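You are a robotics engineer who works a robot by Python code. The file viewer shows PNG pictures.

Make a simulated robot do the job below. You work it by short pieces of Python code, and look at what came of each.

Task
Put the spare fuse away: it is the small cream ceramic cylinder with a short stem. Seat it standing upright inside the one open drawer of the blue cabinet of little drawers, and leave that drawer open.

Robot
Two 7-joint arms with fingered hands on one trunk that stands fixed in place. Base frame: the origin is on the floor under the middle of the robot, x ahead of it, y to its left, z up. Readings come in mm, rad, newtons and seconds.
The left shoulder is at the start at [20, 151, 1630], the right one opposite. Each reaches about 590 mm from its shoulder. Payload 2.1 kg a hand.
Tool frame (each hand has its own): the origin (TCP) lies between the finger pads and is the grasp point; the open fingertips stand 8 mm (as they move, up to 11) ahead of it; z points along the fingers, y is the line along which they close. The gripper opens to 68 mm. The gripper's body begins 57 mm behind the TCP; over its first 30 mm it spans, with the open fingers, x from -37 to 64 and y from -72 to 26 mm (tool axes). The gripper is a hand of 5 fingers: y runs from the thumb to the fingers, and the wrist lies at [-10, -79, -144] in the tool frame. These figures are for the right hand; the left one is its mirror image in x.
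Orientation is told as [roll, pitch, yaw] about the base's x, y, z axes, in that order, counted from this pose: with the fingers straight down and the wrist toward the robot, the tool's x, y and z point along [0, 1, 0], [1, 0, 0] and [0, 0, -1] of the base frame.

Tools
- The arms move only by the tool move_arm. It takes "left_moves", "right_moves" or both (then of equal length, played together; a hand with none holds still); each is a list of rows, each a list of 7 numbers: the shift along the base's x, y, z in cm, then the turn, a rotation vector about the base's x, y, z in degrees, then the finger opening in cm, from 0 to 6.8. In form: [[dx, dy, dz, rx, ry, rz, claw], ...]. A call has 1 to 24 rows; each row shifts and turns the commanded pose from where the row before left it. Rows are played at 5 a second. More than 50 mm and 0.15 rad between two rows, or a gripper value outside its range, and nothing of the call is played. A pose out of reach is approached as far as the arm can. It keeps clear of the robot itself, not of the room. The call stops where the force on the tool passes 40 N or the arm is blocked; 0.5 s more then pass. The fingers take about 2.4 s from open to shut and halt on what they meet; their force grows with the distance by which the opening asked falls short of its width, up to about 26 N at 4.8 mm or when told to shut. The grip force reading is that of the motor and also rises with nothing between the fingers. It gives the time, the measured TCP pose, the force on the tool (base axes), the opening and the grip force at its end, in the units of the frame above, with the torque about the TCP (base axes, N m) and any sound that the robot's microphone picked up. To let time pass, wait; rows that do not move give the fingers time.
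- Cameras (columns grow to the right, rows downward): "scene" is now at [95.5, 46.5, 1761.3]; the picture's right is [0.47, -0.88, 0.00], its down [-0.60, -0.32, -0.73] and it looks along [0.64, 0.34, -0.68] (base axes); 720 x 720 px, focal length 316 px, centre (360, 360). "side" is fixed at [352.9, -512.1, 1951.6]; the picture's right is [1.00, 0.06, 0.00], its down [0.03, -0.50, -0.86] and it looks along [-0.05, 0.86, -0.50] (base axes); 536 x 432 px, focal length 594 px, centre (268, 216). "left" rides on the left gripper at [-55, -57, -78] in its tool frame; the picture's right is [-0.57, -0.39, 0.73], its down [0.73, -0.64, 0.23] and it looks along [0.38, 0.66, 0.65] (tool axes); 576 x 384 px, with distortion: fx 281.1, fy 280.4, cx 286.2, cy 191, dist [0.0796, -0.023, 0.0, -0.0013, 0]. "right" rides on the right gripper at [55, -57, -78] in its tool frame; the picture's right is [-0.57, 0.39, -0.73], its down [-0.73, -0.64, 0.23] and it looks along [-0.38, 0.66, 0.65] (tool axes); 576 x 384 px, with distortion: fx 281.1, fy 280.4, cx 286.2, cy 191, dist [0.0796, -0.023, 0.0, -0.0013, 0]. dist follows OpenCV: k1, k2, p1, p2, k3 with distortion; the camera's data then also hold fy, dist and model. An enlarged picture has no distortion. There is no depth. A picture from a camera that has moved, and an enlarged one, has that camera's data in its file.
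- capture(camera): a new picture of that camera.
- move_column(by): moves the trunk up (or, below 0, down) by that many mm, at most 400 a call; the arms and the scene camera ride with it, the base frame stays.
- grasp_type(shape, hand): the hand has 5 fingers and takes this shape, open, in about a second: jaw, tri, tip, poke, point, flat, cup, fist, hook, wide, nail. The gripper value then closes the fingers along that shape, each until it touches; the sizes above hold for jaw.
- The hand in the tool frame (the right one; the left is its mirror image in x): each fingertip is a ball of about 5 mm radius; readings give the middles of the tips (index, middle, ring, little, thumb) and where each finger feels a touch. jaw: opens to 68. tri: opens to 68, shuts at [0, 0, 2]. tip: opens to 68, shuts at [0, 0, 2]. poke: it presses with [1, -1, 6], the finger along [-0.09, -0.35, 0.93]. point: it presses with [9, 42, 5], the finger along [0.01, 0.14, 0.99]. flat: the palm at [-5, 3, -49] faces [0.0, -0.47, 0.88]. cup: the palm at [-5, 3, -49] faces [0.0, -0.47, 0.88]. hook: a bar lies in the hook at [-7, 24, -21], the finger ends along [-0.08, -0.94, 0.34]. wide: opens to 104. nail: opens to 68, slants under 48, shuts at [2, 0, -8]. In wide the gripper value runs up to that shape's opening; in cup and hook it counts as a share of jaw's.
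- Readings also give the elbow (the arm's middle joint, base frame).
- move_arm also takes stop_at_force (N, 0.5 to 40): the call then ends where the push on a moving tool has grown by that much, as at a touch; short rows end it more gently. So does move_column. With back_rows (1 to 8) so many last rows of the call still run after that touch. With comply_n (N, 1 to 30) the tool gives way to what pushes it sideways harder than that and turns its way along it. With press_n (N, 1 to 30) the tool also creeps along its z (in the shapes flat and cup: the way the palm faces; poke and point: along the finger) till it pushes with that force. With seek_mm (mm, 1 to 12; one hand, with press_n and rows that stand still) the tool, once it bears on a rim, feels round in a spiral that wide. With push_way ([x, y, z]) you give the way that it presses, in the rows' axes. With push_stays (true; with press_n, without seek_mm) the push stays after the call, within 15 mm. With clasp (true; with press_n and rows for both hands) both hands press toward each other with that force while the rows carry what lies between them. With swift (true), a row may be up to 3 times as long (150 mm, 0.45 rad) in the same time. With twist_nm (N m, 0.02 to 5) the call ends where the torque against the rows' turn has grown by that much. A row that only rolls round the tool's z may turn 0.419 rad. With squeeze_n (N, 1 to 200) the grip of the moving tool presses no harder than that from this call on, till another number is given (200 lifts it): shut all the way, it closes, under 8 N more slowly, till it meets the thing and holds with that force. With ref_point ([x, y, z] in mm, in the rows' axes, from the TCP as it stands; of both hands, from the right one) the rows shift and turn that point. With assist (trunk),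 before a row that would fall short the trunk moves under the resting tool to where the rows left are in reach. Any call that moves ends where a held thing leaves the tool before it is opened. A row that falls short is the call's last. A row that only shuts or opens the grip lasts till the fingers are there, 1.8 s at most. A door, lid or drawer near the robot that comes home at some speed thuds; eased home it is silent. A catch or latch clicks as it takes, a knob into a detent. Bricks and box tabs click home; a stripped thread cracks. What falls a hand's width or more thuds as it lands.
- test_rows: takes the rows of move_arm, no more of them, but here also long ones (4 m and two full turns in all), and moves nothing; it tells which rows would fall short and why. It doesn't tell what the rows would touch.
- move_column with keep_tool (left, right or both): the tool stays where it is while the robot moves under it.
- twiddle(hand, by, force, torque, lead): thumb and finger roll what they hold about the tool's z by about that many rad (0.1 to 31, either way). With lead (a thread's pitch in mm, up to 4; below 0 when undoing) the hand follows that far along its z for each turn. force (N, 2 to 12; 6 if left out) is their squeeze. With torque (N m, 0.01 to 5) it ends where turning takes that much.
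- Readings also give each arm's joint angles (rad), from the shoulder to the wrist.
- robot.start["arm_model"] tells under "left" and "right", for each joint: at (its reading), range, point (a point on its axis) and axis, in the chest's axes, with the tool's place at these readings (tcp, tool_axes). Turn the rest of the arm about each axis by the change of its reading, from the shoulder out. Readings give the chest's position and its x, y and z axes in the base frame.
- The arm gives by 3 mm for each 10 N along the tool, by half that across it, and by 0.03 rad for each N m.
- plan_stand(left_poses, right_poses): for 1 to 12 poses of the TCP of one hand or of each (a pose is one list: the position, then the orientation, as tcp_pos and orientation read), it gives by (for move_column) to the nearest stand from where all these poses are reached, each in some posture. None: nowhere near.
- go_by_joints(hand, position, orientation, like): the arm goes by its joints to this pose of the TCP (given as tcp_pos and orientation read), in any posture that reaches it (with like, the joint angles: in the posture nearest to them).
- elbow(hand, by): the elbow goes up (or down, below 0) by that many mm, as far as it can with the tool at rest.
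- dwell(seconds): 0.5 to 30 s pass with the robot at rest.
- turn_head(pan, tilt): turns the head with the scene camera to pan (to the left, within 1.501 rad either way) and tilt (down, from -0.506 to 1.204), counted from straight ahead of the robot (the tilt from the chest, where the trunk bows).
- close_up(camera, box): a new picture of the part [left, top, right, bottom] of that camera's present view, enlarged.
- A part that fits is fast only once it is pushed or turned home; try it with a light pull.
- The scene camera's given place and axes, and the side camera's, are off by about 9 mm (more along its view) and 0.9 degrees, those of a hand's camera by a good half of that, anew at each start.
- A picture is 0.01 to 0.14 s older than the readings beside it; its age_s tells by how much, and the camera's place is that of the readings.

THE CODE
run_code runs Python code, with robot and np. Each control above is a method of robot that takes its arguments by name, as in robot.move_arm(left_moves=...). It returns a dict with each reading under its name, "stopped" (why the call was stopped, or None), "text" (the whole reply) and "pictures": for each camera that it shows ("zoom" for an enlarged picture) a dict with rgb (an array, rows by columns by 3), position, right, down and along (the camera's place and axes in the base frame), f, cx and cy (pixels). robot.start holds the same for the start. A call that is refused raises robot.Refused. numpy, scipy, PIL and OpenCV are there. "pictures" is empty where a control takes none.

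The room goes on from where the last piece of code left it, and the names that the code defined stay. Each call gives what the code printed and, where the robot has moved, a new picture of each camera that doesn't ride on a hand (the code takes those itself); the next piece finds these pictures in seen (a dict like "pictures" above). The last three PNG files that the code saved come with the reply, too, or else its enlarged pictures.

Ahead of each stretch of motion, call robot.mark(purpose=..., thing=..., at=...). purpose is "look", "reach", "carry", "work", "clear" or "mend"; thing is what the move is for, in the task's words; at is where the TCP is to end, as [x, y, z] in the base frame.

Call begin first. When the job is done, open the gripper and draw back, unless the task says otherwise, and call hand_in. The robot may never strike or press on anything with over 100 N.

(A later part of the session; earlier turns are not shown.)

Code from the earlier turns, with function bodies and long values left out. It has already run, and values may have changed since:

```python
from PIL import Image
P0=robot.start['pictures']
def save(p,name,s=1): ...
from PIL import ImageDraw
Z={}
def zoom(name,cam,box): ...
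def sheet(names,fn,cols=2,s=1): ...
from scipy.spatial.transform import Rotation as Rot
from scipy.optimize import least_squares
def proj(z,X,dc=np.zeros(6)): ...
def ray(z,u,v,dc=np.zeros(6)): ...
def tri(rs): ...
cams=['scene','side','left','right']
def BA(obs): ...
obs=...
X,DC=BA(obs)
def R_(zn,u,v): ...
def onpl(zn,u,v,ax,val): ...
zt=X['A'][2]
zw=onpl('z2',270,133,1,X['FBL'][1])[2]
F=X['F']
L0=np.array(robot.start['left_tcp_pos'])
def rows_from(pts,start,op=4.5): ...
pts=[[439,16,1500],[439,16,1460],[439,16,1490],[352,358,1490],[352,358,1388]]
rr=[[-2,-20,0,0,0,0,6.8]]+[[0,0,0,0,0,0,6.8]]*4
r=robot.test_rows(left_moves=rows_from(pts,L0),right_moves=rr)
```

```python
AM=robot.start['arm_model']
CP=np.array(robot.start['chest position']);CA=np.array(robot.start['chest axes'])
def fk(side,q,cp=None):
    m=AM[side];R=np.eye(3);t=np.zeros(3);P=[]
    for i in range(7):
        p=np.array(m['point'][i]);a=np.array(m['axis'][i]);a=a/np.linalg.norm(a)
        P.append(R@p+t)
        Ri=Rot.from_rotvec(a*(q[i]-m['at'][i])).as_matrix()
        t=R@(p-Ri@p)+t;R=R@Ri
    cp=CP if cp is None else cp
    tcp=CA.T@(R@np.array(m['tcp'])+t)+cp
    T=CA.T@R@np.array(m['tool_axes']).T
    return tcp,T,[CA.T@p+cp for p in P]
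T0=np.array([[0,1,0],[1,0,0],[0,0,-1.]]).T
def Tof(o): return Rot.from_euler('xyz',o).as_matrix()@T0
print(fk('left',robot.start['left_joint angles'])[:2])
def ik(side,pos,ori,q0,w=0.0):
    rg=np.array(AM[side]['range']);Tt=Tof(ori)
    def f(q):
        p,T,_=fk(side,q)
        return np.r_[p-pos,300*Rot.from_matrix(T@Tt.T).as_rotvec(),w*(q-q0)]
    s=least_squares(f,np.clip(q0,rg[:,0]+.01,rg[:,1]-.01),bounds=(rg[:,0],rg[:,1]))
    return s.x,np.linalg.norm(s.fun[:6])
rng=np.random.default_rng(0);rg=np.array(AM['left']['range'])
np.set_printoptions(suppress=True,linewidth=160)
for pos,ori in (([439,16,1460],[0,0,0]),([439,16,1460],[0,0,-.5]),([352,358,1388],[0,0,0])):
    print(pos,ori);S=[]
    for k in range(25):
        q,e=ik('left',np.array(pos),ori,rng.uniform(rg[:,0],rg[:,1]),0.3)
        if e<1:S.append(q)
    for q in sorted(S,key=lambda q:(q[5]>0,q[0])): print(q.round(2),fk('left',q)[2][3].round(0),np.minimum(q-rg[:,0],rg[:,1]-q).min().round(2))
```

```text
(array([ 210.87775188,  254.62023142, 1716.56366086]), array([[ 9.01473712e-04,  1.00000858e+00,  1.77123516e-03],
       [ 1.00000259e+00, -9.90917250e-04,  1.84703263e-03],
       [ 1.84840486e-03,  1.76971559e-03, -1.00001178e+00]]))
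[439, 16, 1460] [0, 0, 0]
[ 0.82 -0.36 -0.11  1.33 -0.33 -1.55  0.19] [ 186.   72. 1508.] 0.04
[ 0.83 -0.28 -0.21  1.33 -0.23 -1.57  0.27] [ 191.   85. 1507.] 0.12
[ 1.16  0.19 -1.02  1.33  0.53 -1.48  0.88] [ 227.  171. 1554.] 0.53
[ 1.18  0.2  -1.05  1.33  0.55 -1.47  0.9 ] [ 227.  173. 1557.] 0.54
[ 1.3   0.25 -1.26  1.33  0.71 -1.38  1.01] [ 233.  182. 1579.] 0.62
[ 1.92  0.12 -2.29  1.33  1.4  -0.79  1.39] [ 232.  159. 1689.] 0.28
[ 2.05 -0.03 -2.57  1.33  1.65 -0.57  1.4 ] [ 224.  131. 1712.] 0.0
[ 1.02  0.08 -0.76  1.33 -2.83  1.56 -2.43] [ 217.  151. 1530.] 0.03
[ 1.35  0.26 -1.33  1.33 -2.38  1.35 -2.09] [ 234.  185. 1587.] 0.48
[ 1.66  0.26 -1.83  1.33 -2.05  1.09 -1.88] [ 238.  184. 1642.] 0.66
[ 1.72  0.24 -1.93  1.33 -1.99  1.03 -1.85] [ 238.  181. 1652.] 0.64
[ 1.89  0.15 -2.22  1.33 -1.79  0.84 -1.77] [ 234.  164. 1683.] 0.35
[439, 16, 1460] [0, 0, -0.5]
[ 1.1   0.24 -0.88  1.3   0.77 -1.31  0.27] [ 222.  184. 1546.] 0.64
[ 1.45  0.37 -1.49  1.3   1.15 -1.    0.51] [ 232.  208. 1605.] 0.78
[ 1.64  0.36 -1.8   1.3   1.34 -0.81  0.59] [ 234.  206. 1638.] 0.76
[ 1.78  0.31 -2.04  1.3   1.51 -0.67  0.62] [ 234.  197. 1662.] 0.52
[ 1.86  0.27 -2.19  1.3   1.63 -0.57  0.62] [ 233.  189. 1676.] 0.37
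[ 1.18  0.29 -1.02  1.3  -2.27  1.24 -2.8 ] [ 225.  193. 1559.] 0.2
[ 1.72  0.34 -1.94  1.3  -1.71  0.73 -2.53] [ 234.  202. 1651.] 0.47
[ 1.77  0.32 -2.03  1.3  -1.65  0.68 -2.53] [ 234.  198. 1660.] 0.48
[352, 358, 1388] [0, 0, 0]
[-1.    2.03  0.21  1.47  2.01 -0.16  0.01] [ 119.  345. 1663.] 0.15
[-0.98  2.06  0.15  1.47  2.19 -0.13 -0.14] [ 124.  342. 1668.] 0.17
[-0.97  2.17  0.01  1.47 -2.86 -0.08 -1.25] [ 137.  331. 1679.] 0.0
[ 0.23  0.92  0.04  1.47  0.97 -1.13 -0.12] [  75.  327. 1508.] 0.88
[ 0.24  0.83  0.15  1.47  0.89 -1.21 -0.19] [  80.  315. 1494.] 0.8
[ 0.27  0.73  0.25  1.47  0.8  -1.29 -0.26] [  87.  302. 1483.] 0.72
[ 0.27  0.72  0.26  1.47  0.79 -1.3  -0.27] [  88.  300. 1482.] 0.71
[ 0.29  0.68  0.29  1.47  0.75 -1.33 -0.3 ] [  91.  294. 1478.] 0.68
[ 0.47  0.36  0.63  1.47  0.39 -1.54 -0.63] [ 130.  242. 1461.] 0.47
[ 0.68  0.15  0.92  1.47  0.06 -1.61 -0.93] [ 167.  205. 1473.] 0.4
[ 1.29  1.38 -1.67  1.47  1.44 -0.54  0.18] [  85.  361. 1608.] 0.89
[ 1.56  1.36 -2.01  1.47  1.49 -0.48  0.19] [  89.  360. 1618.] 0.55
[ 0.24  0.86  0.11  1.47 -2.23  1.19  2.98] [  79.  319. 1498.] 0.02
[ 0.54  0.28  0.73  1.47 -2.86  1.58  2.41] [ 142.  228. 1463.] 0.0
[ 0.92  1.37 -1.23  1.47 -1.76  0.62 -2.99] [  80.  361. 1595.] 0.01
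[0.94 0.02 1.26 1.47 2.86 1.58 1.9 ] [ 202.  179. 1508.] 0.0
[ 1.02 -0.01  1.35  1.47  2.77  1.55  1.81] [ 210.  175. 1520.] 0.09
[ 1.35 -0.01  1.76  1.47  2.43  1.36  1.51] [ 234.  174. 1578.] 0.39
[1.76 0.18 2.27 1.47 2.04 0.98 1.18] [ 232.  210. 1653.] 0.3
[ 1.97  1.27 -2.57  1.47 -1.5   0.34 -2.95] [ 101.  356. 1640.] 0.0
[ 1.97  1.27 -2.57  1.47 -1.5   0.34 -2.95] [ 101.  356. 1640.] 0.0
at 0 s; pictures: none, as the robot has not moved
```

```python
q0=np.array(robot.start['left_joint angles'])
for yaw in (0,-.3):
    qg,e=ik('left',np.array([439,16,1510]),[0,0,yaw],np.array([1.4,.3,-1.3,1.33,.9,-1.3,1.0+yaw]),0.3);print(qg.round(2),e)
    for s in np.linspace(0,1,9):
        p,T,P=fk('left',q0+(qg-q0)*s);print(round(s,2),p.round(0),T[:,2].round(2),P[3].round(0),P[5].round(0))
def bez(P,n):
    P=np.array(P,float);out=[]
    for s in np.linspace(0,1,n+1)[1:]:
        Q=P.copy()
        while len(Q)>1:Q=Q[:-1]*(1-s)+Q[1:]*s
        out.append(Q[0])
    return out
R0=np.array(robot.start['right_tcp_pos'])
for mid in ([330,260,1500],[430,250,1600],[260,200,1500],[400,300,1520]):
    lp=bez([L0,mid,[439,16,1510]],14)
    rp=bez([R0,[230,-200,1600],[230,-200,1600]],14)
    r=robot.test_rows(left_moves=rows_from(lp,L0),right_moves=rows_from(rp,R0,6.8));print(mid,r['text'].split('\nleft fingertips')[0])
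```

```text
[ 1.49  0.26 -1.32  1.33  0.88 -1.43  1.03] 7.452589674608297e-05
0.0 [ 211.  255. 1717.] [ 0.  0. -1.] [  -7.  343. 1734.] [ 131.  264. 1860.]
0.12 [ 240.  290. 1688.] [ 0.04 -0.22 -0.98] [   9.  363. 1690.] [ 155.  321. 1825.]
0.25 [ 277.  304. 1647.] [ 0.04 -0.39 -0.92] [  38.  370. 1649.] [ 192.  352. 1780.]
0.38 [ 318.  291. 1602.] [-0.01 -0.49 -0.87] [  75.  364. 1615.] [ 240.  352. 1733.]
0.5 [ 358.  253. 1562.] [-0.07 -0.53 -0.85] [ 117.  346. 1593.] [ 290.  321. 1696.]
0.62 [ 392.  198. 1532.] [-0.14 -0.49 -0.86] [ 159.  317. 1583.] [ 334.  264. 1671.]
0.75 [ 415.  135. 1513.] [-0.17 -0.38 -0.91] [ 195.  278. 1585.] [ 362.  189. 1659.]
0.88 [ 430.   73. 1506.] [-0.14 -0.21 -0.97] [ 223.  233. 1598.] [ 371.  106. 1656.]
1.0 [ 439.   16. 1510.] [-0. -0. -1.] [ 238.  184. 1617.] [ 360.   26. 1654.]
[ 1.44  0.32 -1.24  1.34  0.98 -1.31  0.68] 5.1657449218281175e-05
0.0 [ 211.  255. 1717.] [ 0.  0. -1.] [  -7.  343. 1734.] [ 131.  264. 1860.]
0.12 [ 240.  288. 1691.] [ 0.05 -0.2  -0.98] [   9.  362. 1691.] [ 154.  319. 1827.]
0.25 [ 277.  302. 1653.] [ 0.06 -0.35 -0.93] [  35.  370. 1651.] [ 189.  351. 1783.]
0.38 [ 317.  292. 1611.] [ 0.02 -0.45 -0.89] [  71.  365. 1618.] [ 234.  354. 1738.]
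0.5 [ 358.  257. 1572.] [-0.04 -0.49 -0.87] [ 111.  349. 1594.] [ 283.  328. 1700.]
0.62 [ 392.  204. 1542.] [-0.1  -0.45 -0.89] [ 152.  322. 1583.] [ 327.  277. 1674.]
0.75 [ 417.  141. 1521.] [-0.14 -0.36 -0.92] [ 188.  286. 1582.] [ 359.  207. 1660.]
0.88 [ 432.   76. 1511.] [-0.11 -0.2  -0.97] [ 217.  244. 1592.] [ 372.  128. 1655.]
1.0 [ 439.   16. 1510.] [ 0.  0. -1.] [ 235.  197. 1609.] [ 366.   49. 1654.]
[330, 260, 1500] left hand would fall short: row 12, 13, 14 (row 12: joint 1, 2 at its end (1 is at the shoulder); short by 5.0 mm and 0.0 rad; another posture of the arm reaches the last pose; with assist the robot looks for a place from which the rows are in reach)
[430, 250, 1600] left hand would fall short: row 12, 13, 14 (row 12: joint 1, 2 at its end (1 is at the shoulder); short by 22.0 mm and 0.0 rad; another posture of the arm reaches the last pose; with assist the robot looks for a place from which the rows are in reach)
[260, 200, 1500] left hand would fall short: row 12, 13, 14 (row 12: joint 1, 2 at its end (1 is at the shoulder); short by 8.0 mm and 0.0 rad; another posture of the arm reaches the last pose; with assist the robot looks for a place from which the rows are in reach)
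[400, 300, 1520] left hand would fall short: row 12, 13, 14 (row 12: joint 1, 2 at its end (1 is at the shoulder); short by 8.0 mm and 0.0 rad; another posture of the arm reaches the last pose; with assist the robot looks for a place from which the rows are in reach)
at 0 s; pictures: scene, side
```

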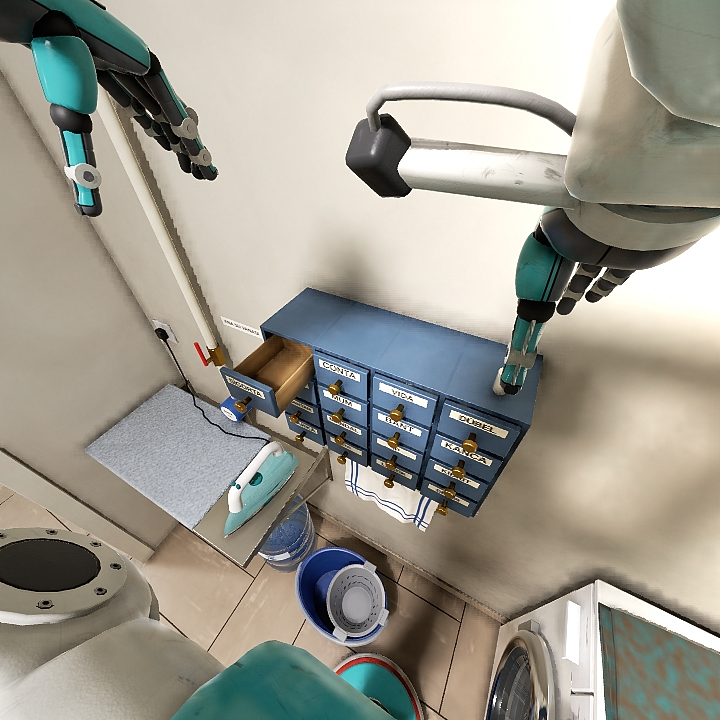

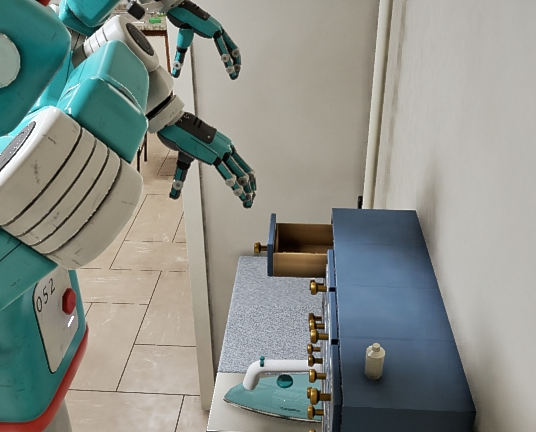

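```python
def ease(a,b,n):
    a=np.array(a,float);b=np.array(b,float)
    return [a+(b-a)*(3*s*s-2*s**3) for s in np.linspace(0,1,n+1)[1:]]
RT=[235,-120,1630]
rr=rows_from(ease(R0,RT,7),R0,6.8)
t=robot.test_rows(right_moves=rr)['text'];print(t)
if 'fall short' not in t:
    robot.mark(purpose='clear',thing='right hand, out of the way to the spare fuse',at=RT)
    r=robot.move_arm(right_moves=rr);print(r['stopped'],r['right_tcp_pos'])
    qg,e=ik('left',np.array([439,16,1520]),[0,0,0],np.array([1.55,.27,-1.4,1.33,.95,-1.35,1.05]),0.3)
    robot.mark(purpose='reach',thing='spare fuse',at=[439,16,1520])
    r=robot.grasp_type(shape='tri',hand='left');print(r['left_fingertips'])
    r=robot.go_by_joints(hand='left',position=[439,16,1520],orientation=[0,0,0],like=[float(v) for v in qg]);print(r['text'])
    p=robot.capture(camera='left')['pictures']['left'];save(p,'l.png',2)
```

```text
every row is in reach
right fingertips at the last pose, as now bent (base frame): [[271.0, -117.0, 1628.0], [272.0, -128.0, 1627.0], [272.0, -139.0, 1630.0], [270.0, -149.0, 1642.0], [194.0, -121.0, 1629.0]]
None [232.8, -120.8, 1628.2]
[[-6.0, 38.0, 2.4], [5.5, 39.7, 2.4], [16.7, -4.8, -32.8], [24.0, -5.8, -35.9], [-0.1, -39.4, 0.5]]
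t: 7.2
left_tcp_pos: [438.7, 17.2, 1520.0]
left_orientation: [-0.002, 0.005, 0.004]
left_ft_force: [0.6, -0.8, -0.4]
left_torque: [0.01, 0.0, -0.01]
left_opening: 64.1
left_grip_force: 0.0
left_shape: tri
left_fingertips: [[-6.0, 38.0, 2.4], [5.5, 39.7, 2.4], [17.6, -4.6, -36.2], [24.0, -5.3, -40.7], [-0.1, -39.4, 0.5]]
left_joint angles: [1.562, 0.293, -1.408, 1.368, 0.967, -1.408, 1.077]
left_elbow: [235.4, 191.8, 1633.9]
right_tcp_pos: [232.9, -123.2, 1629.9]
right_orientation: [0.003, 0.002, 0.0]
right_ft_force: [-0.3, 0.0, -0.6]
right_torque: [-0.01, 0.02, 0.03]
right_opening: 67.8
right_grip_force: 0.2
right_shape: jaw
right_fingertips: [[3.5, 38.0, 1.1], [-6.1, 39.7, 2.8], [-18.1, 39.6, -0.5], [-28.1, 36.7, -12.6], [-0.3, -40.1, 1.7]]
right_joint angles: [2.147, 1.023, -1.286, 2.447, -1.422, 1.742, -1.71]
right_elbow: [129.7, -323.8, 1712.1]
trunk travel left (down, up): [-868.0, 35.0]
chest position: [6.2, -1.4, 1632.9]
chest axes: [[1.0, 0.0, -0.0038], [0.0, 1.0, 0.0008], [0.0038, -0.0008, 1.0]]
head pan, tilt: [0.49, 0.75]
at 7 s; pictures: scene, side, l.png
```

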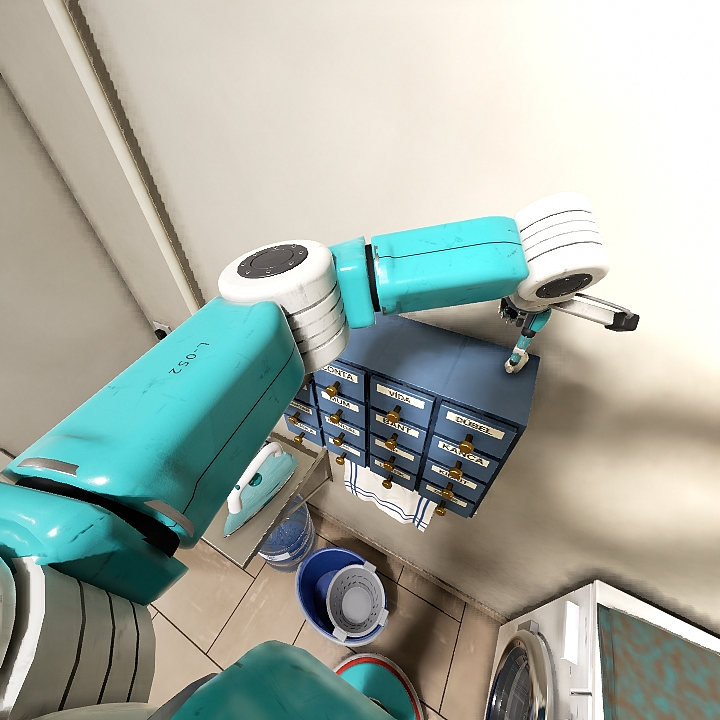

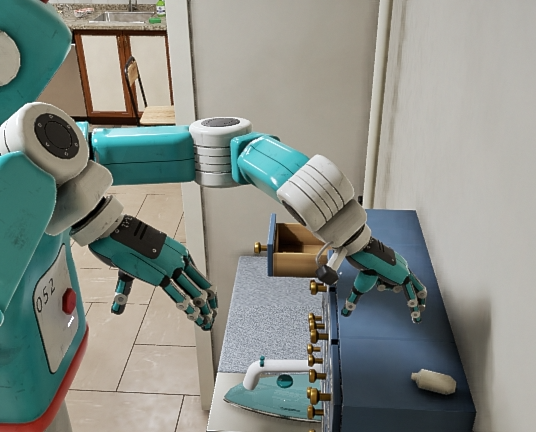

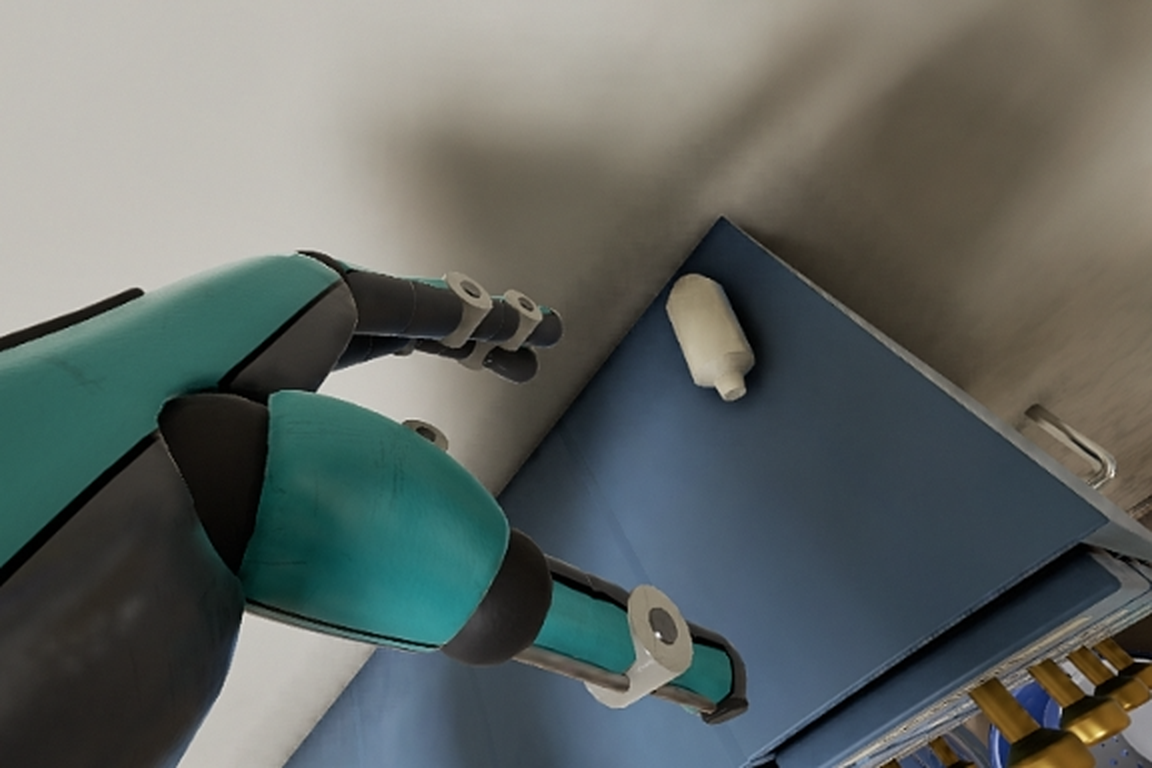

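```python
zoom('fs','side',[390,345,479,417])
zoom('fl','left',[285,120,429,216])
zoom('fc','scene',[460,320,580,440])
p=robot.capture(camera='right');print(p.get('t'));p=p['pictures']['right'];save(p,'r.png',2)
sheet(['fs','fl'],'s1.png');save(Z['fc'],'fc.png')
for n in ('fs','fl','fc'): print({a:b for a,b in Z[n].items() if a!='rgb'})
```

```text
None
s1.png 576 432
{'position': array([ 352.9, -512.1, 1951.6]), 'right': array([0.9982, 0.0597, 0.    ]), 'down': array([ 0.0301, -0.5037, -0.8633]), 'along': array([-0.0516,  0.8618, -0.5046]), 'f': 3560.7, 'cx': -731.0, 'cy': -774.0, 'age_s': 0.125, 'cam': 'side'}
{'position': array([ 383.3,  -40.8, 1597.6]), 'right': array([-0.3886, -0.5676, -0.7257]), 'down': array([-0.643 ,  0.7312, -0.2275]), 'along': array([ 0.6598,  0.3782, -0.6492]), 'f': 1125.6, 'cx': 9.1, 'cy': 283.6, 'age_s': 0.138, 'cam': 'left'}
{'position': array([  98.1,   42.1, 1764.7]), 'right': array([ 0.4718, -0.8817, -0.0025]), 'down': array([-0.6044, -0.3213, -0.7291]), 'along': array([ 0.642 ,  0.3454, -0.6845]), 'f': 1896.8, 'cx': -600.0, 'cy': 240.0, 'age_s': 0.127, 'cam': 'scene'}
at 7 s; pictures: r.png, s1.png, fc.png
```

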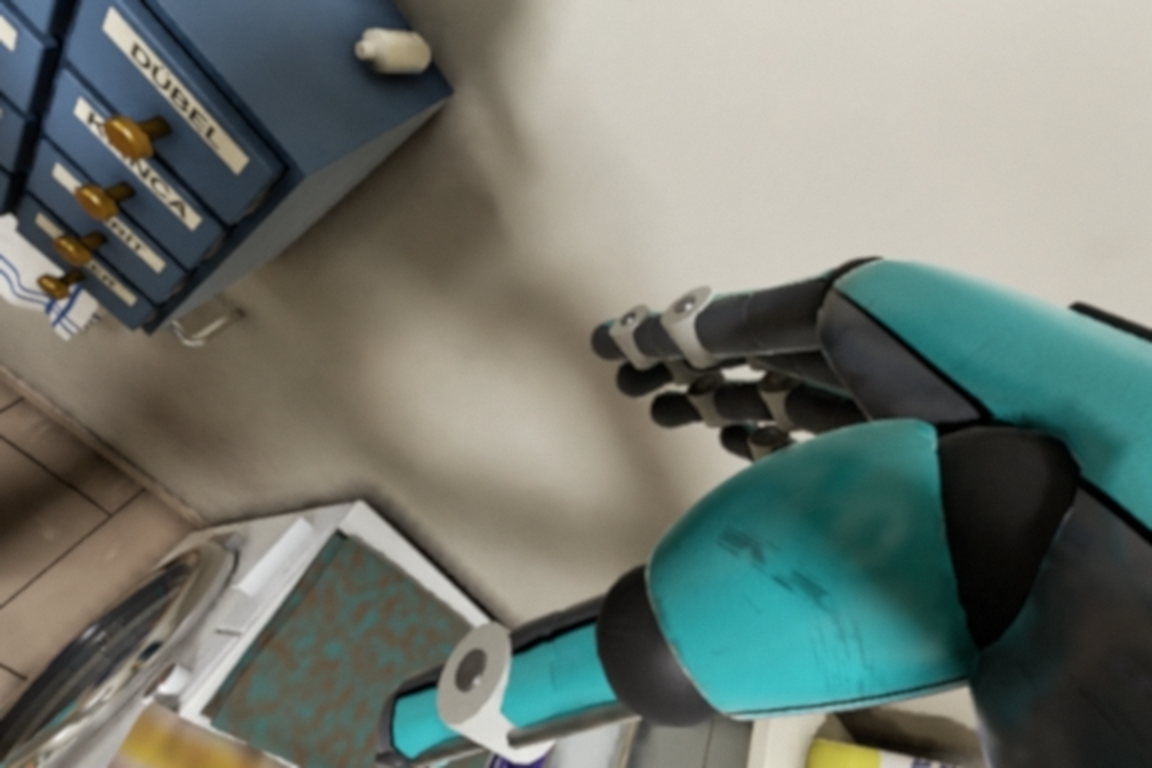

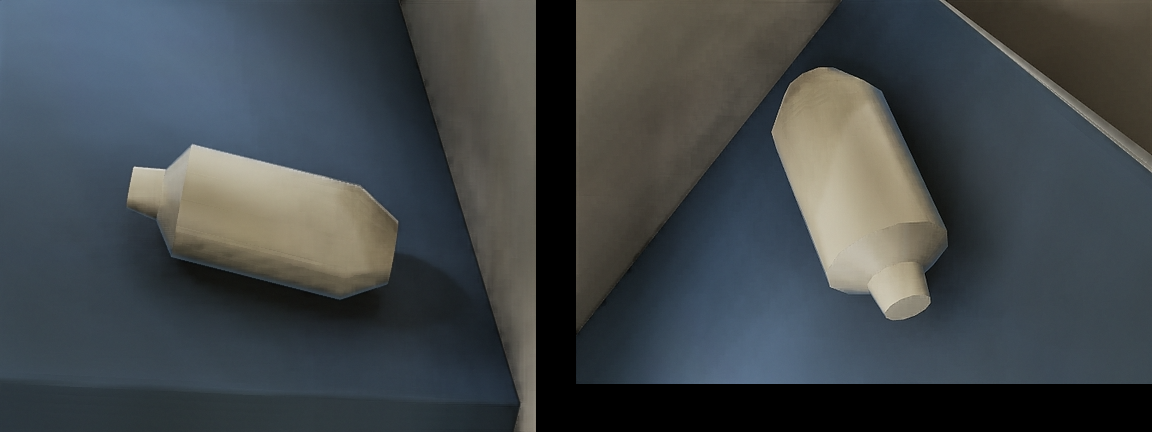

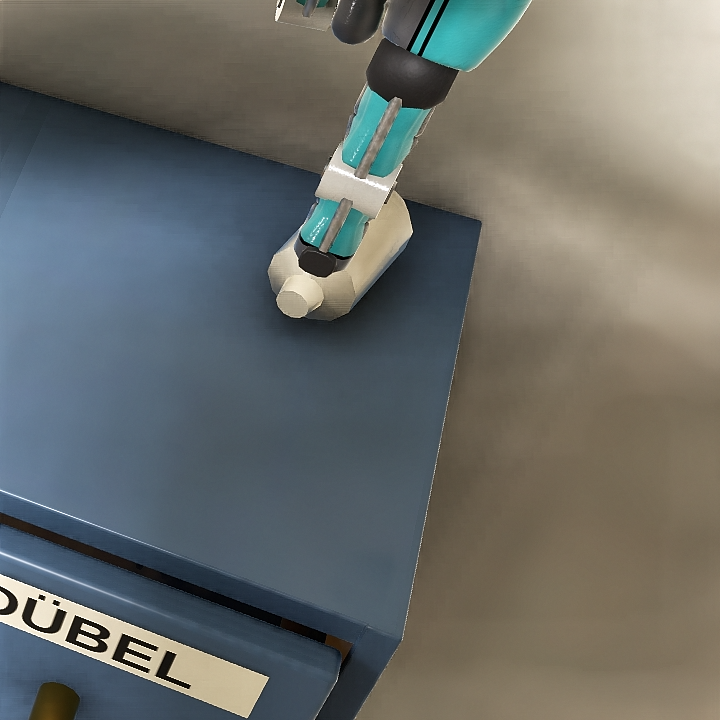

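```python
Fs=tri([R_('fs',131,188),R_('fl',907-576,307),R_('fc',292,304)]);print('stem',Fs)
print(tri([R_('fs',131,188),R_('fl',907-576,307)]),tri([R_('fs',131,188),R_('fc',292,304)]))
for zz in (1436.2,):
    a=onpl('fs',131,188,2,zz);b=onpl('fs',393,253,2,zz);print(a,b,np.linalg.norm(a-b),np.degrees(np.arctan2(*(b-a)[[1,0]])))
    print(onpl('fl',907-576,307,2,zz),onpl('fc',292,304,2,zz))
print('C',onpl('fc',482,221,2,zt),onpl('fc',404,639,2,zt),onpl('fs',520,403,2,zt))
zoom('hs','side',[300,215,440,328]);save(Z['hs'],'hs.png',2)
zoom('hc','scene',[480,220,650,390]);save(Z['hc'],'hc.png',1.4)
```

```text
stem [ 483.25034591    8.55419222 1436.03673604]
[ 482.6004429     7.3735993  1437.41273343] [ 483.34269299    9.18968136 1435.99769483]
[ 483.2811999     8.97389413 1436.2       ] [ 530.93763966   -5.22781795 1436.2       ] 49.727506235967034 -16.594159302955834
[ 482.90813033    7.49254583 1436.2       ] [ 483.12441176    9.21542322 1436.2       ]
C [ 550.58114767  -31.15676769 1425.36908255] [ 401.39400365  -30.68744355 1425.36908255] [ 550.62453369  -31.03244095 1425.36908255]
at 7 s; pictures: hs.png, hc.png
```

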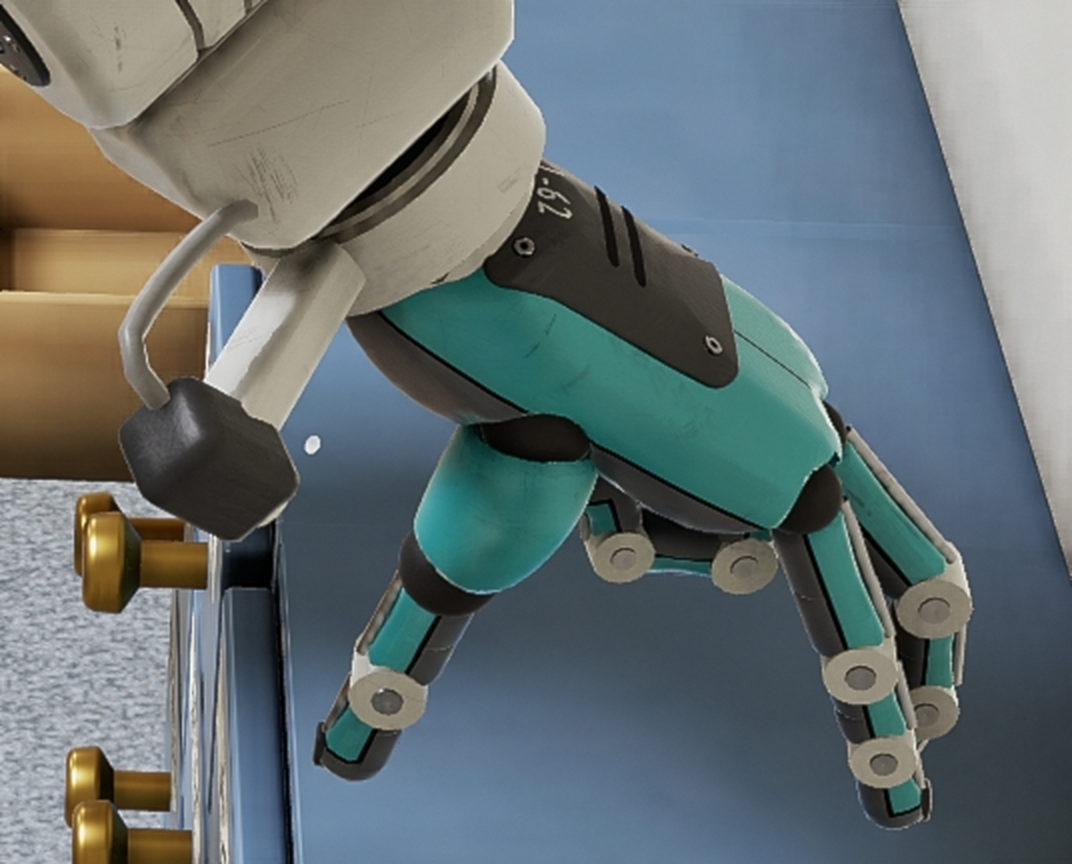

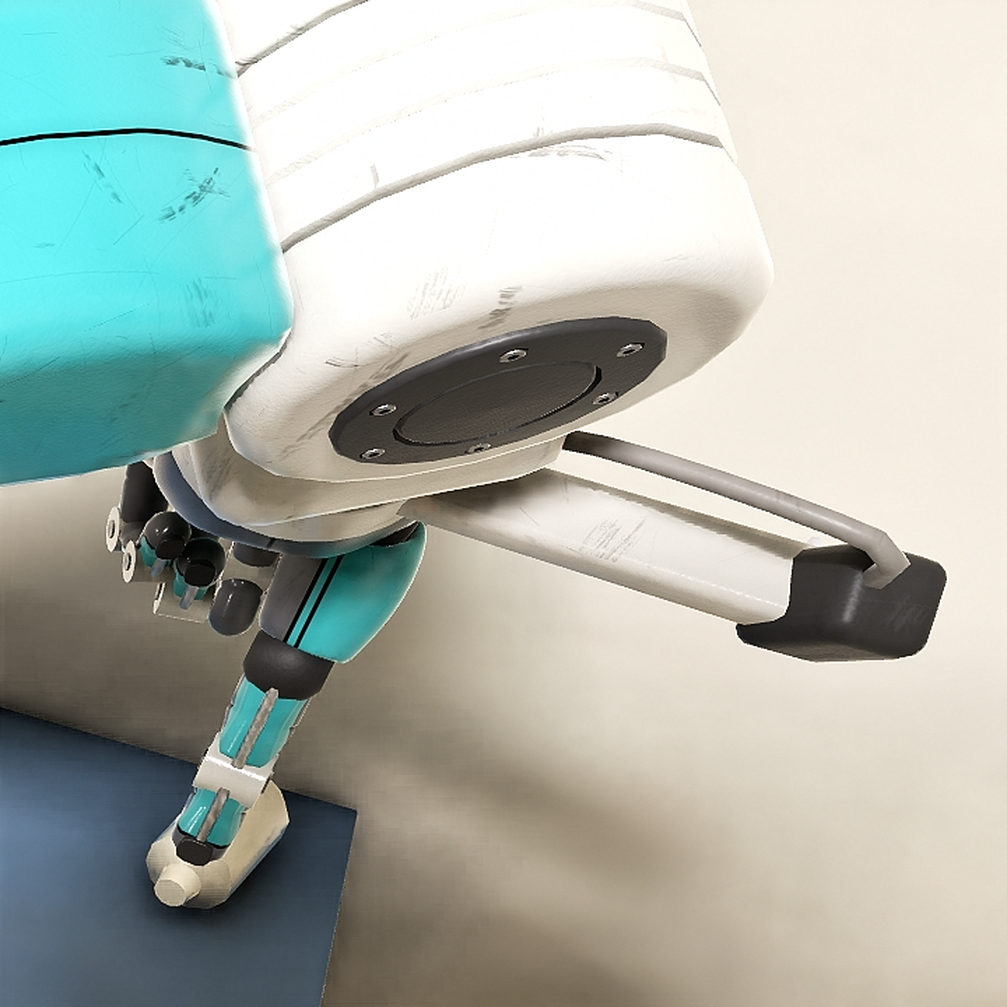

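```python
cur=r
def tips_world(rd):
    T=Tof(rd['left_orientation']);return np.array(rd['left_tcp_pos'])+np.array(rd['left_fingertips'])@T.T
def overlay(zn,fn,pts,s=2,rad=5,lines=()):
    z=Z[zn];im=Image.fromarray(z['rgb'].astype(np.uint8));im=im.resize((int(im.width*s),int(im.height*s)),Image.LANCZOS);d=ImageDraw.Draw(im)
    for P in pts:
        u=proj(z,P,DC[z['cam']])*s;k=rad*z['f']/np.dot(np.array(P)-z['position']-DC[z['cam']][:3],z['along'])*s
        if k>0: d.ellipse([u[0]-k,u[1]-k,u[0]+k,u[1]+k],outline=(255,0,0))
    for Ln in lines:
        d.line([tuple(proj(z,P,DC[z['cam']])*s) for P in Ln],fill=(255,0,255))
    im.save(fn)
tw=tips_world(cur);print(tw.round(1))
zoom('hl','left',[170,120,458,384])
overlay('hs','o1.png',tw);overlay('hc','o2.png',tw,1.4);overlay('hl','o3.png',tw)
```

```text
[[ 476.7   11.3 1517.4]
 [ 478.4   22.9 1517.4]
 [ 434.2   34.9 1556.2]
 [ 433.5   41.3 1560.7]
 [ 399.3   16.9 1519.7]]
at 7 s; pictures: o1.png, o2.png, o3.png
```

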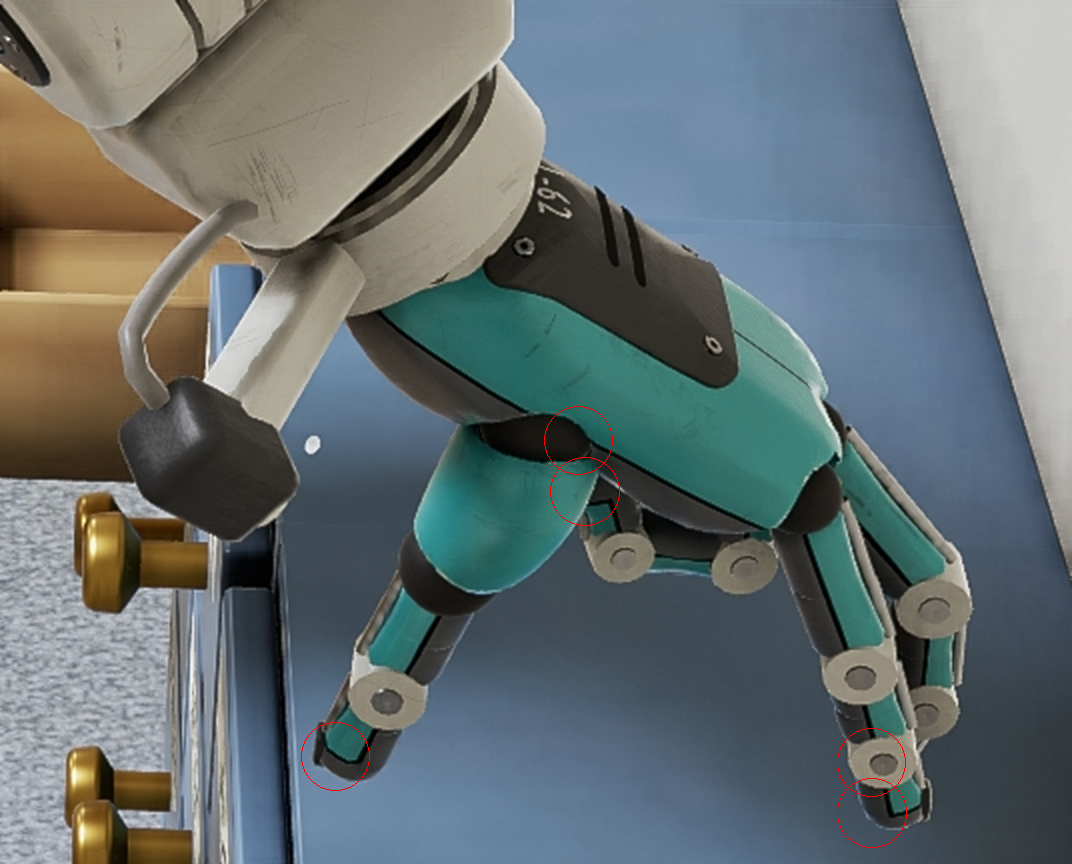

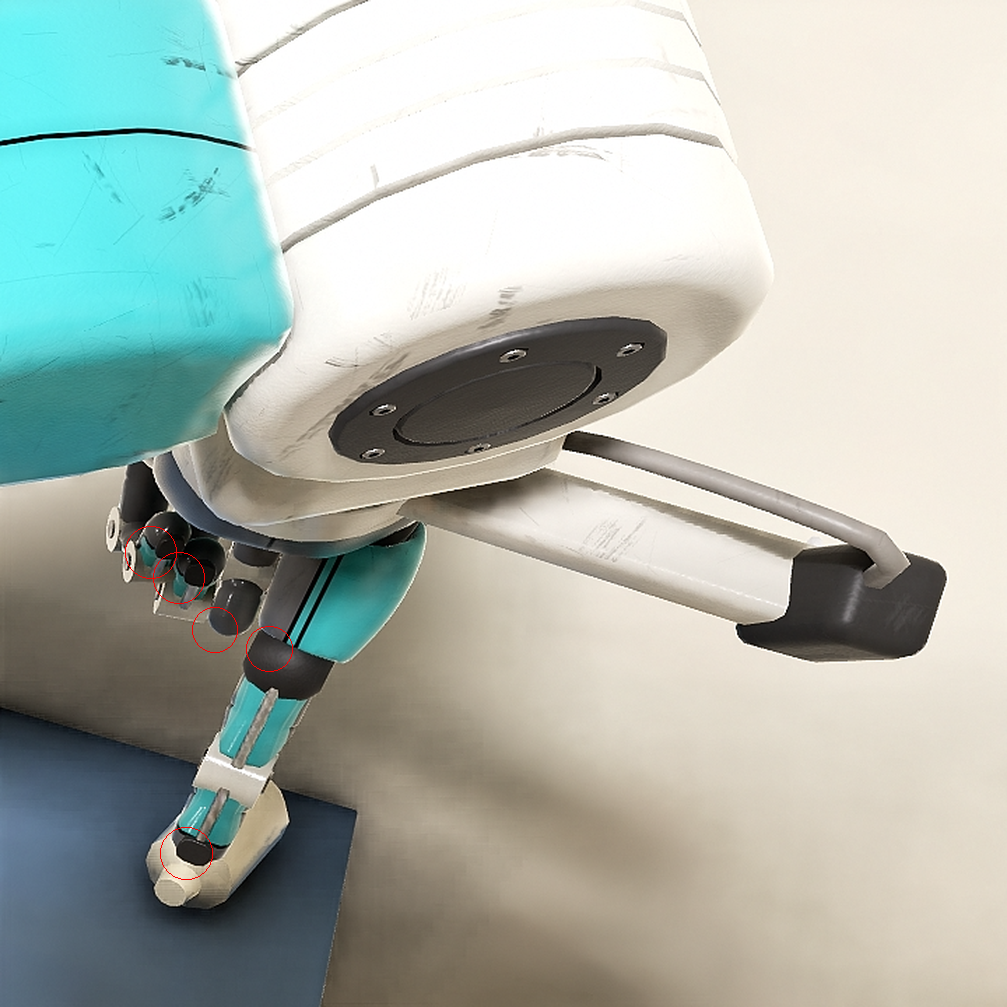

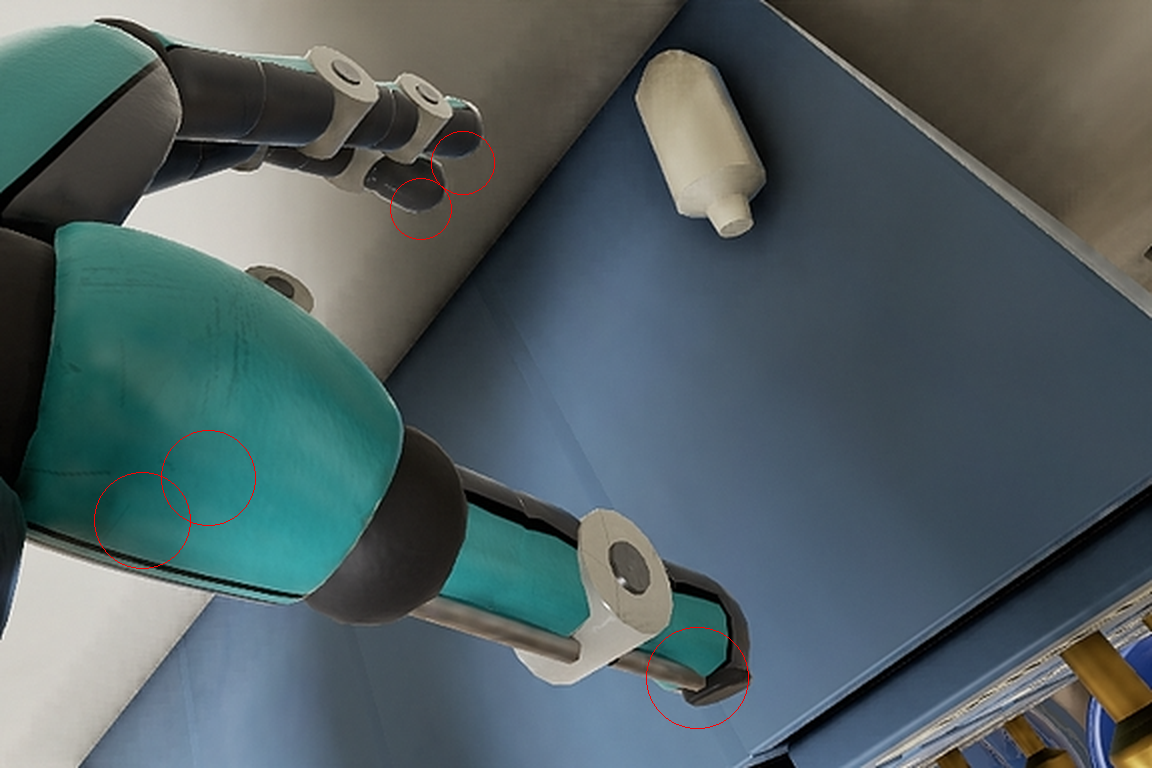

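```python
def camRP(z,dc):
    R=np.array([z['right'],z['down'],z['along']]);U,_,Vt=np.linalg.svd(R);R=U@Vt
    return Rot.from_rotvec(dc[3:]).as_matrix()@R, z['position']+R.T@dc[:3]
def proj(z,X,dc=np.zeros(6)):
    R,c=camRP(z,dc);q=R@(np.asarray(X,float)-c)
    return np.array([z['cx']+z['f']*q[0]/q[2],z['cy']+z.get('fy',z['f'])*q[1]/q[2]])
def ray(z,u,v,dc=np.zeros(6)):
    R,c=camRP(z,dc);d=R.T@np.array([(u-z['cx'])/z['f'],(v-z['cy'])/z.get('fy',z['f']),1]);return c,d/np.linalg.norm(d)
Z['S0']=dict(P0['scene'],cam='scene');Z['D0']=dict(P0['side'],cam='side')
tl0=tips_world(robot.start)
tr0=np.array(robot.start['right_tcp_pos'])+np.array(robot.start['right_fingertips'])@Tof(robot.start['right_orientation']).T
ctrl=[(tw[0],'hs',893/2,796/2),(tw[4],'hs',352/2,746/2),(tw[1],'hc',231/1.4,612/1.4),(tw[4],'hc',197/1.4,838/1.4),
(tw[0],'hl',452/2,127/2),(tw[1],'hl',416/2,183/2),(tw[4],'hl',698/2,648/2),
(tr0[4],'z4',428,318),(tl0[4],'S0',88,204),(tr0[0],'r1',497,202),(tr0[1],'r1',547,279),(tr0[4],'D0',175,194.5),(tl0[4],'D0',175.5,73.5)]
obs2=obs+[('G','fs',131,188),('G','fl',907-576,307),('G','fc',292,304),('C','fc',482,221),('D','fc',404,639)]
def BA(obs):
    names=[n for n in dict.fromkeys(o[0] for o in obs) if len({Z[o[1]]['cam'] for o in obs if o[0]==n})>1]
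    X0=np.array([tri([ray(Z[o[1]],o[2],o[3]) for o in obs if o[0]==n]) for n in names])
    def f(x):
        dc={c:x[6*i:6*i+6] for i,c in enumerate(cams)};X=dict(zip(names,x[24:].reshape(-1,3)))
        r=[]
        for P,zn,u,v in ctrl:
            z=Z[zn];r+=list((proj(z,P,dc[z['cam']])-[u,v])/z['f']*np.dot(P-z['position'],z['along'])/.8)
        for n,zn,u,v in obs:
            if n in X: r+=list((proj(Z[zn],X[n],dc[Z[zn]['cam']])-[u,v])/1.5)
        for c in cams:
            k=1 if c in('scene','side') else .55
            r+=list(dc[c][:3]/(5.5*k))+list(dc[c][3:]/(0.009*k))
        r+=[(X[a][2]-X['A'][2])/.3 for a in 'BCD']
        return np.array(r)
    s=least_squares(f,np.r_[np.zeros(24),X0.ravel()],x_scale='jac')
    cov=np.linalg.inv(s.jac.T@s.jac);sd=np.sqrt(np.diag(cov))[24:].reshape(-1,3)
    X=dict(zip(names,s.x[24:].reshape(-1,3)));dc={c:s.x[6*i:6*i+6] for i,c in enumerate(cams)}
    for n,x0,e in zip(names,X0,sd):
        if n in('A','B','C','D','F','G','FBL','S1','S2'):print(n,X[n].round(1),e.round(1))
    for c in cams: print(c,dc[c][:3].round(1),np.degrees(dc[c][3:]).round(2))
    print('cost',s.cost,s.fun[:2*len(ctrl)].round(1))
    return X,dc
X,DC=BA(obs2)
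zt=X['C'][2]
a=onpl('fs',131,188,2,zt+10.8);b=onpl('fs',393,253,2,zt+10.8);u=(b-a)/np.linalg.norm(b-a);print(a,b,u)
def Tgrasp(p,roll=0,sgn=1):
    # fuse axis u = cos p*z - sgn*sin p*x
    p=np.radians(p);dn=np.array([0,0,-1.])
    z=np.cos(p)*u+np.sin(p)*dn;x=sgn*(-np.sin(p)*u+np.cos(p)*dn);y=np.cross(z,x)
    return Rot.from_rotvec(u*np.radians(roll)*sgn).as_matrix()@np.array([x,y,z]).T
def ori(T): return Rot.from_matrix(T@T0.T).as_euler('xyz')
CP=np.array(cur['chest position']);CA=np.array(cur['chest axes'])
qc=np.array(cur['left_joint angles']);print(fk('left',qc)[0])
G=a+19*u
for sgn in (1,-1):
  for p in (40,45,50):
    for roll in (0,8):
        T=Tgrasp(p,roll,sgn);q,e=ik('left',G,ori(T),qc,.3);P=fk('left',q)[2]
        print(sgn,p,roll,ori(T).round(2),T[:,1].round(2),q.round(2),round(e,1),P[3].round(0),P[5].round(0),round(np.linalg.norm(P[5]-P[1])))
```

```text
A [ 400.5  428.2 1421.7] [1.1 1.4 0.8]
B [ 549.4  428.5 1421.8] [1.5 1.6 0.8]
C [ 548.7  -29.3 1421.8] [0.8 0.6 0.8]
D [ 399.8  -29.7 1421.7] [0.5 0.4 0.7]
F [ 437.5   17.8 1471.7] [0.5 0.6 0.7]
S1 [ 291.   409.  1404.2] [1.2 2.  2.1]
S2 [ 290.8  331.  1404.3] [1.1 1.4 1.9]
FBL [ 433.9  415.4 1349.6] [2.4 2.6 3. ]
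G [ 481.4   10.7 1432.5] [0.6 0.5 0.8]
scene [-3.9 -0.6 -9.3] [ 0.44  0.86 -0.49]
side [-5.5  1.7  6.9] [-0.11  0.33  0.04]
left [-1.3  7.7  2.8] [0.2  0.07 0.08]
right [0.6 2.9 8.3] [0.28 0.   0.43]
cost 28.2468693032272 [-0.3  0.9 -0.  -0.7 -0.9  0.5  0.2 -0.6  0.9  1.5 -0.4 -0.1 -0.7 -0.4  0.9 -0.3 -0.1  0.7  1.4  1.3 -0.5 -1.7 -1.   0.6  0.5  0. ]
[ 481.39370315   10.62411851 1432.57409865] [ 529.06422539   -3.33247638 1432.57409865] [ 0.95971435 -0.28097751  0.        ]
[ 435.48378258   12.92997953 1521.02726069]
1 40 0 [-0.87  0.    1.29] [0.28 0.96 0.  ] [ 1.22 -0.09 -1.5   0.8   0.19 -1.33  2.74] 0.0 [ 225.  102. 1560.] [ 366.  -38. 1517.] 407
1 40 8 [-0.87 -0.14  1.29] [0.28 0.95 0.14] [ 1.23 -0.16 -1.62  0.69  0.17 -1.34  2.74] 0.0 [ 221.   86. 1561.] [ 362.  -49. 1506.] 412
1 45 0 [-0.79  0.    1.29] [0.28 0.96 0.  ] [ 1.26 -0.13 -1.52  0.72  0.31 -1.33  2.65] 0.0 [ 226.   93. 1569.] [ 373.  -40. 1527.] 411
1 45 8 [-0.79 -0.14  1.29] [0.28 0.95 0.14] [ 1.27 -0.22 -1.64  0.58  0.29 -1.32  2.64] 0.0 [ 220.   74. 1569.] [ 370.  -52. 1515.] 417
1 50 0 [-0.7   0.    1.29] [0.28 0.96 0.  ] [ 1.3  -0.2  -1.55  0.57  0.43 -1.3   2.54] 0.0 [ 224.   79. 1578.] [ 381.  -43. 1536.] 417
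1 50 8 [-0.7  -0.14  1.29] [0.28 0.95 0.14] [ 1.3  -0.37 -1.71  0.27  0.47 -1.21  2.51] 0.0 [ 209.   44. 1577.] [ 377.  -56. 1524.] 423
-1 40 0 [ 0.87  0.   -1.86] [-0.28 -0.96  0.  ] [ 1.5   0.17 -2.18  0.66  0.13  0.6   0.5 ] 0.0 [ 240.  163. 1604.] [ 422.  110. 1533.] 414
-1 40 8 [ 0.87 -0.14 -1.86] [-0.28 -0.95  0.14] [ 1.41  0.15 -2.08  0.49  0.18  0.74  0.47] 0.0 [ 237.  157. 1587.] [ 426.  123. 1521.] 420
-1 45 0 [ 0.79  0.   -1.86] [-0.28 -0.96  0.  ] [ 1.49  0.08 -2.25  0.45  0.11  0.75  0.65] 0.0 [ 240.  144. 1599.] [ 431.  108. 1541.] 421
-1 45 8 [ 0.79 -0.14 -1.86] [-0.28 -0.95  0.14] [ 1.38  0.04 -2.06  0.24  0.05  0.91  0.64] 3.1 [ 235.  134. 1580.] [ 432.  122. 1530.] 423
-1 50 0 [ 0.7   0.   -1.86] [-0.28 -0.96  0.  ] [ 1.28 -0.02 -0.7   0.24  1.52 -1.03 -2.21] 5.0 [ 237.  125. 1590.] [ 435.  105. 1550.] 423
-1 50 8 [ 0.7  -0.14 -1.86] [-0.28 -0.95  0.14] [ 1.4   0.04 -2.02  0.24 -0.07  0.95  0.76] 10.0 [ 236.  133. 1584.] [ 434.  120. 1539.] 423
at 7 s; pictures: none, as the robot has not moved
```

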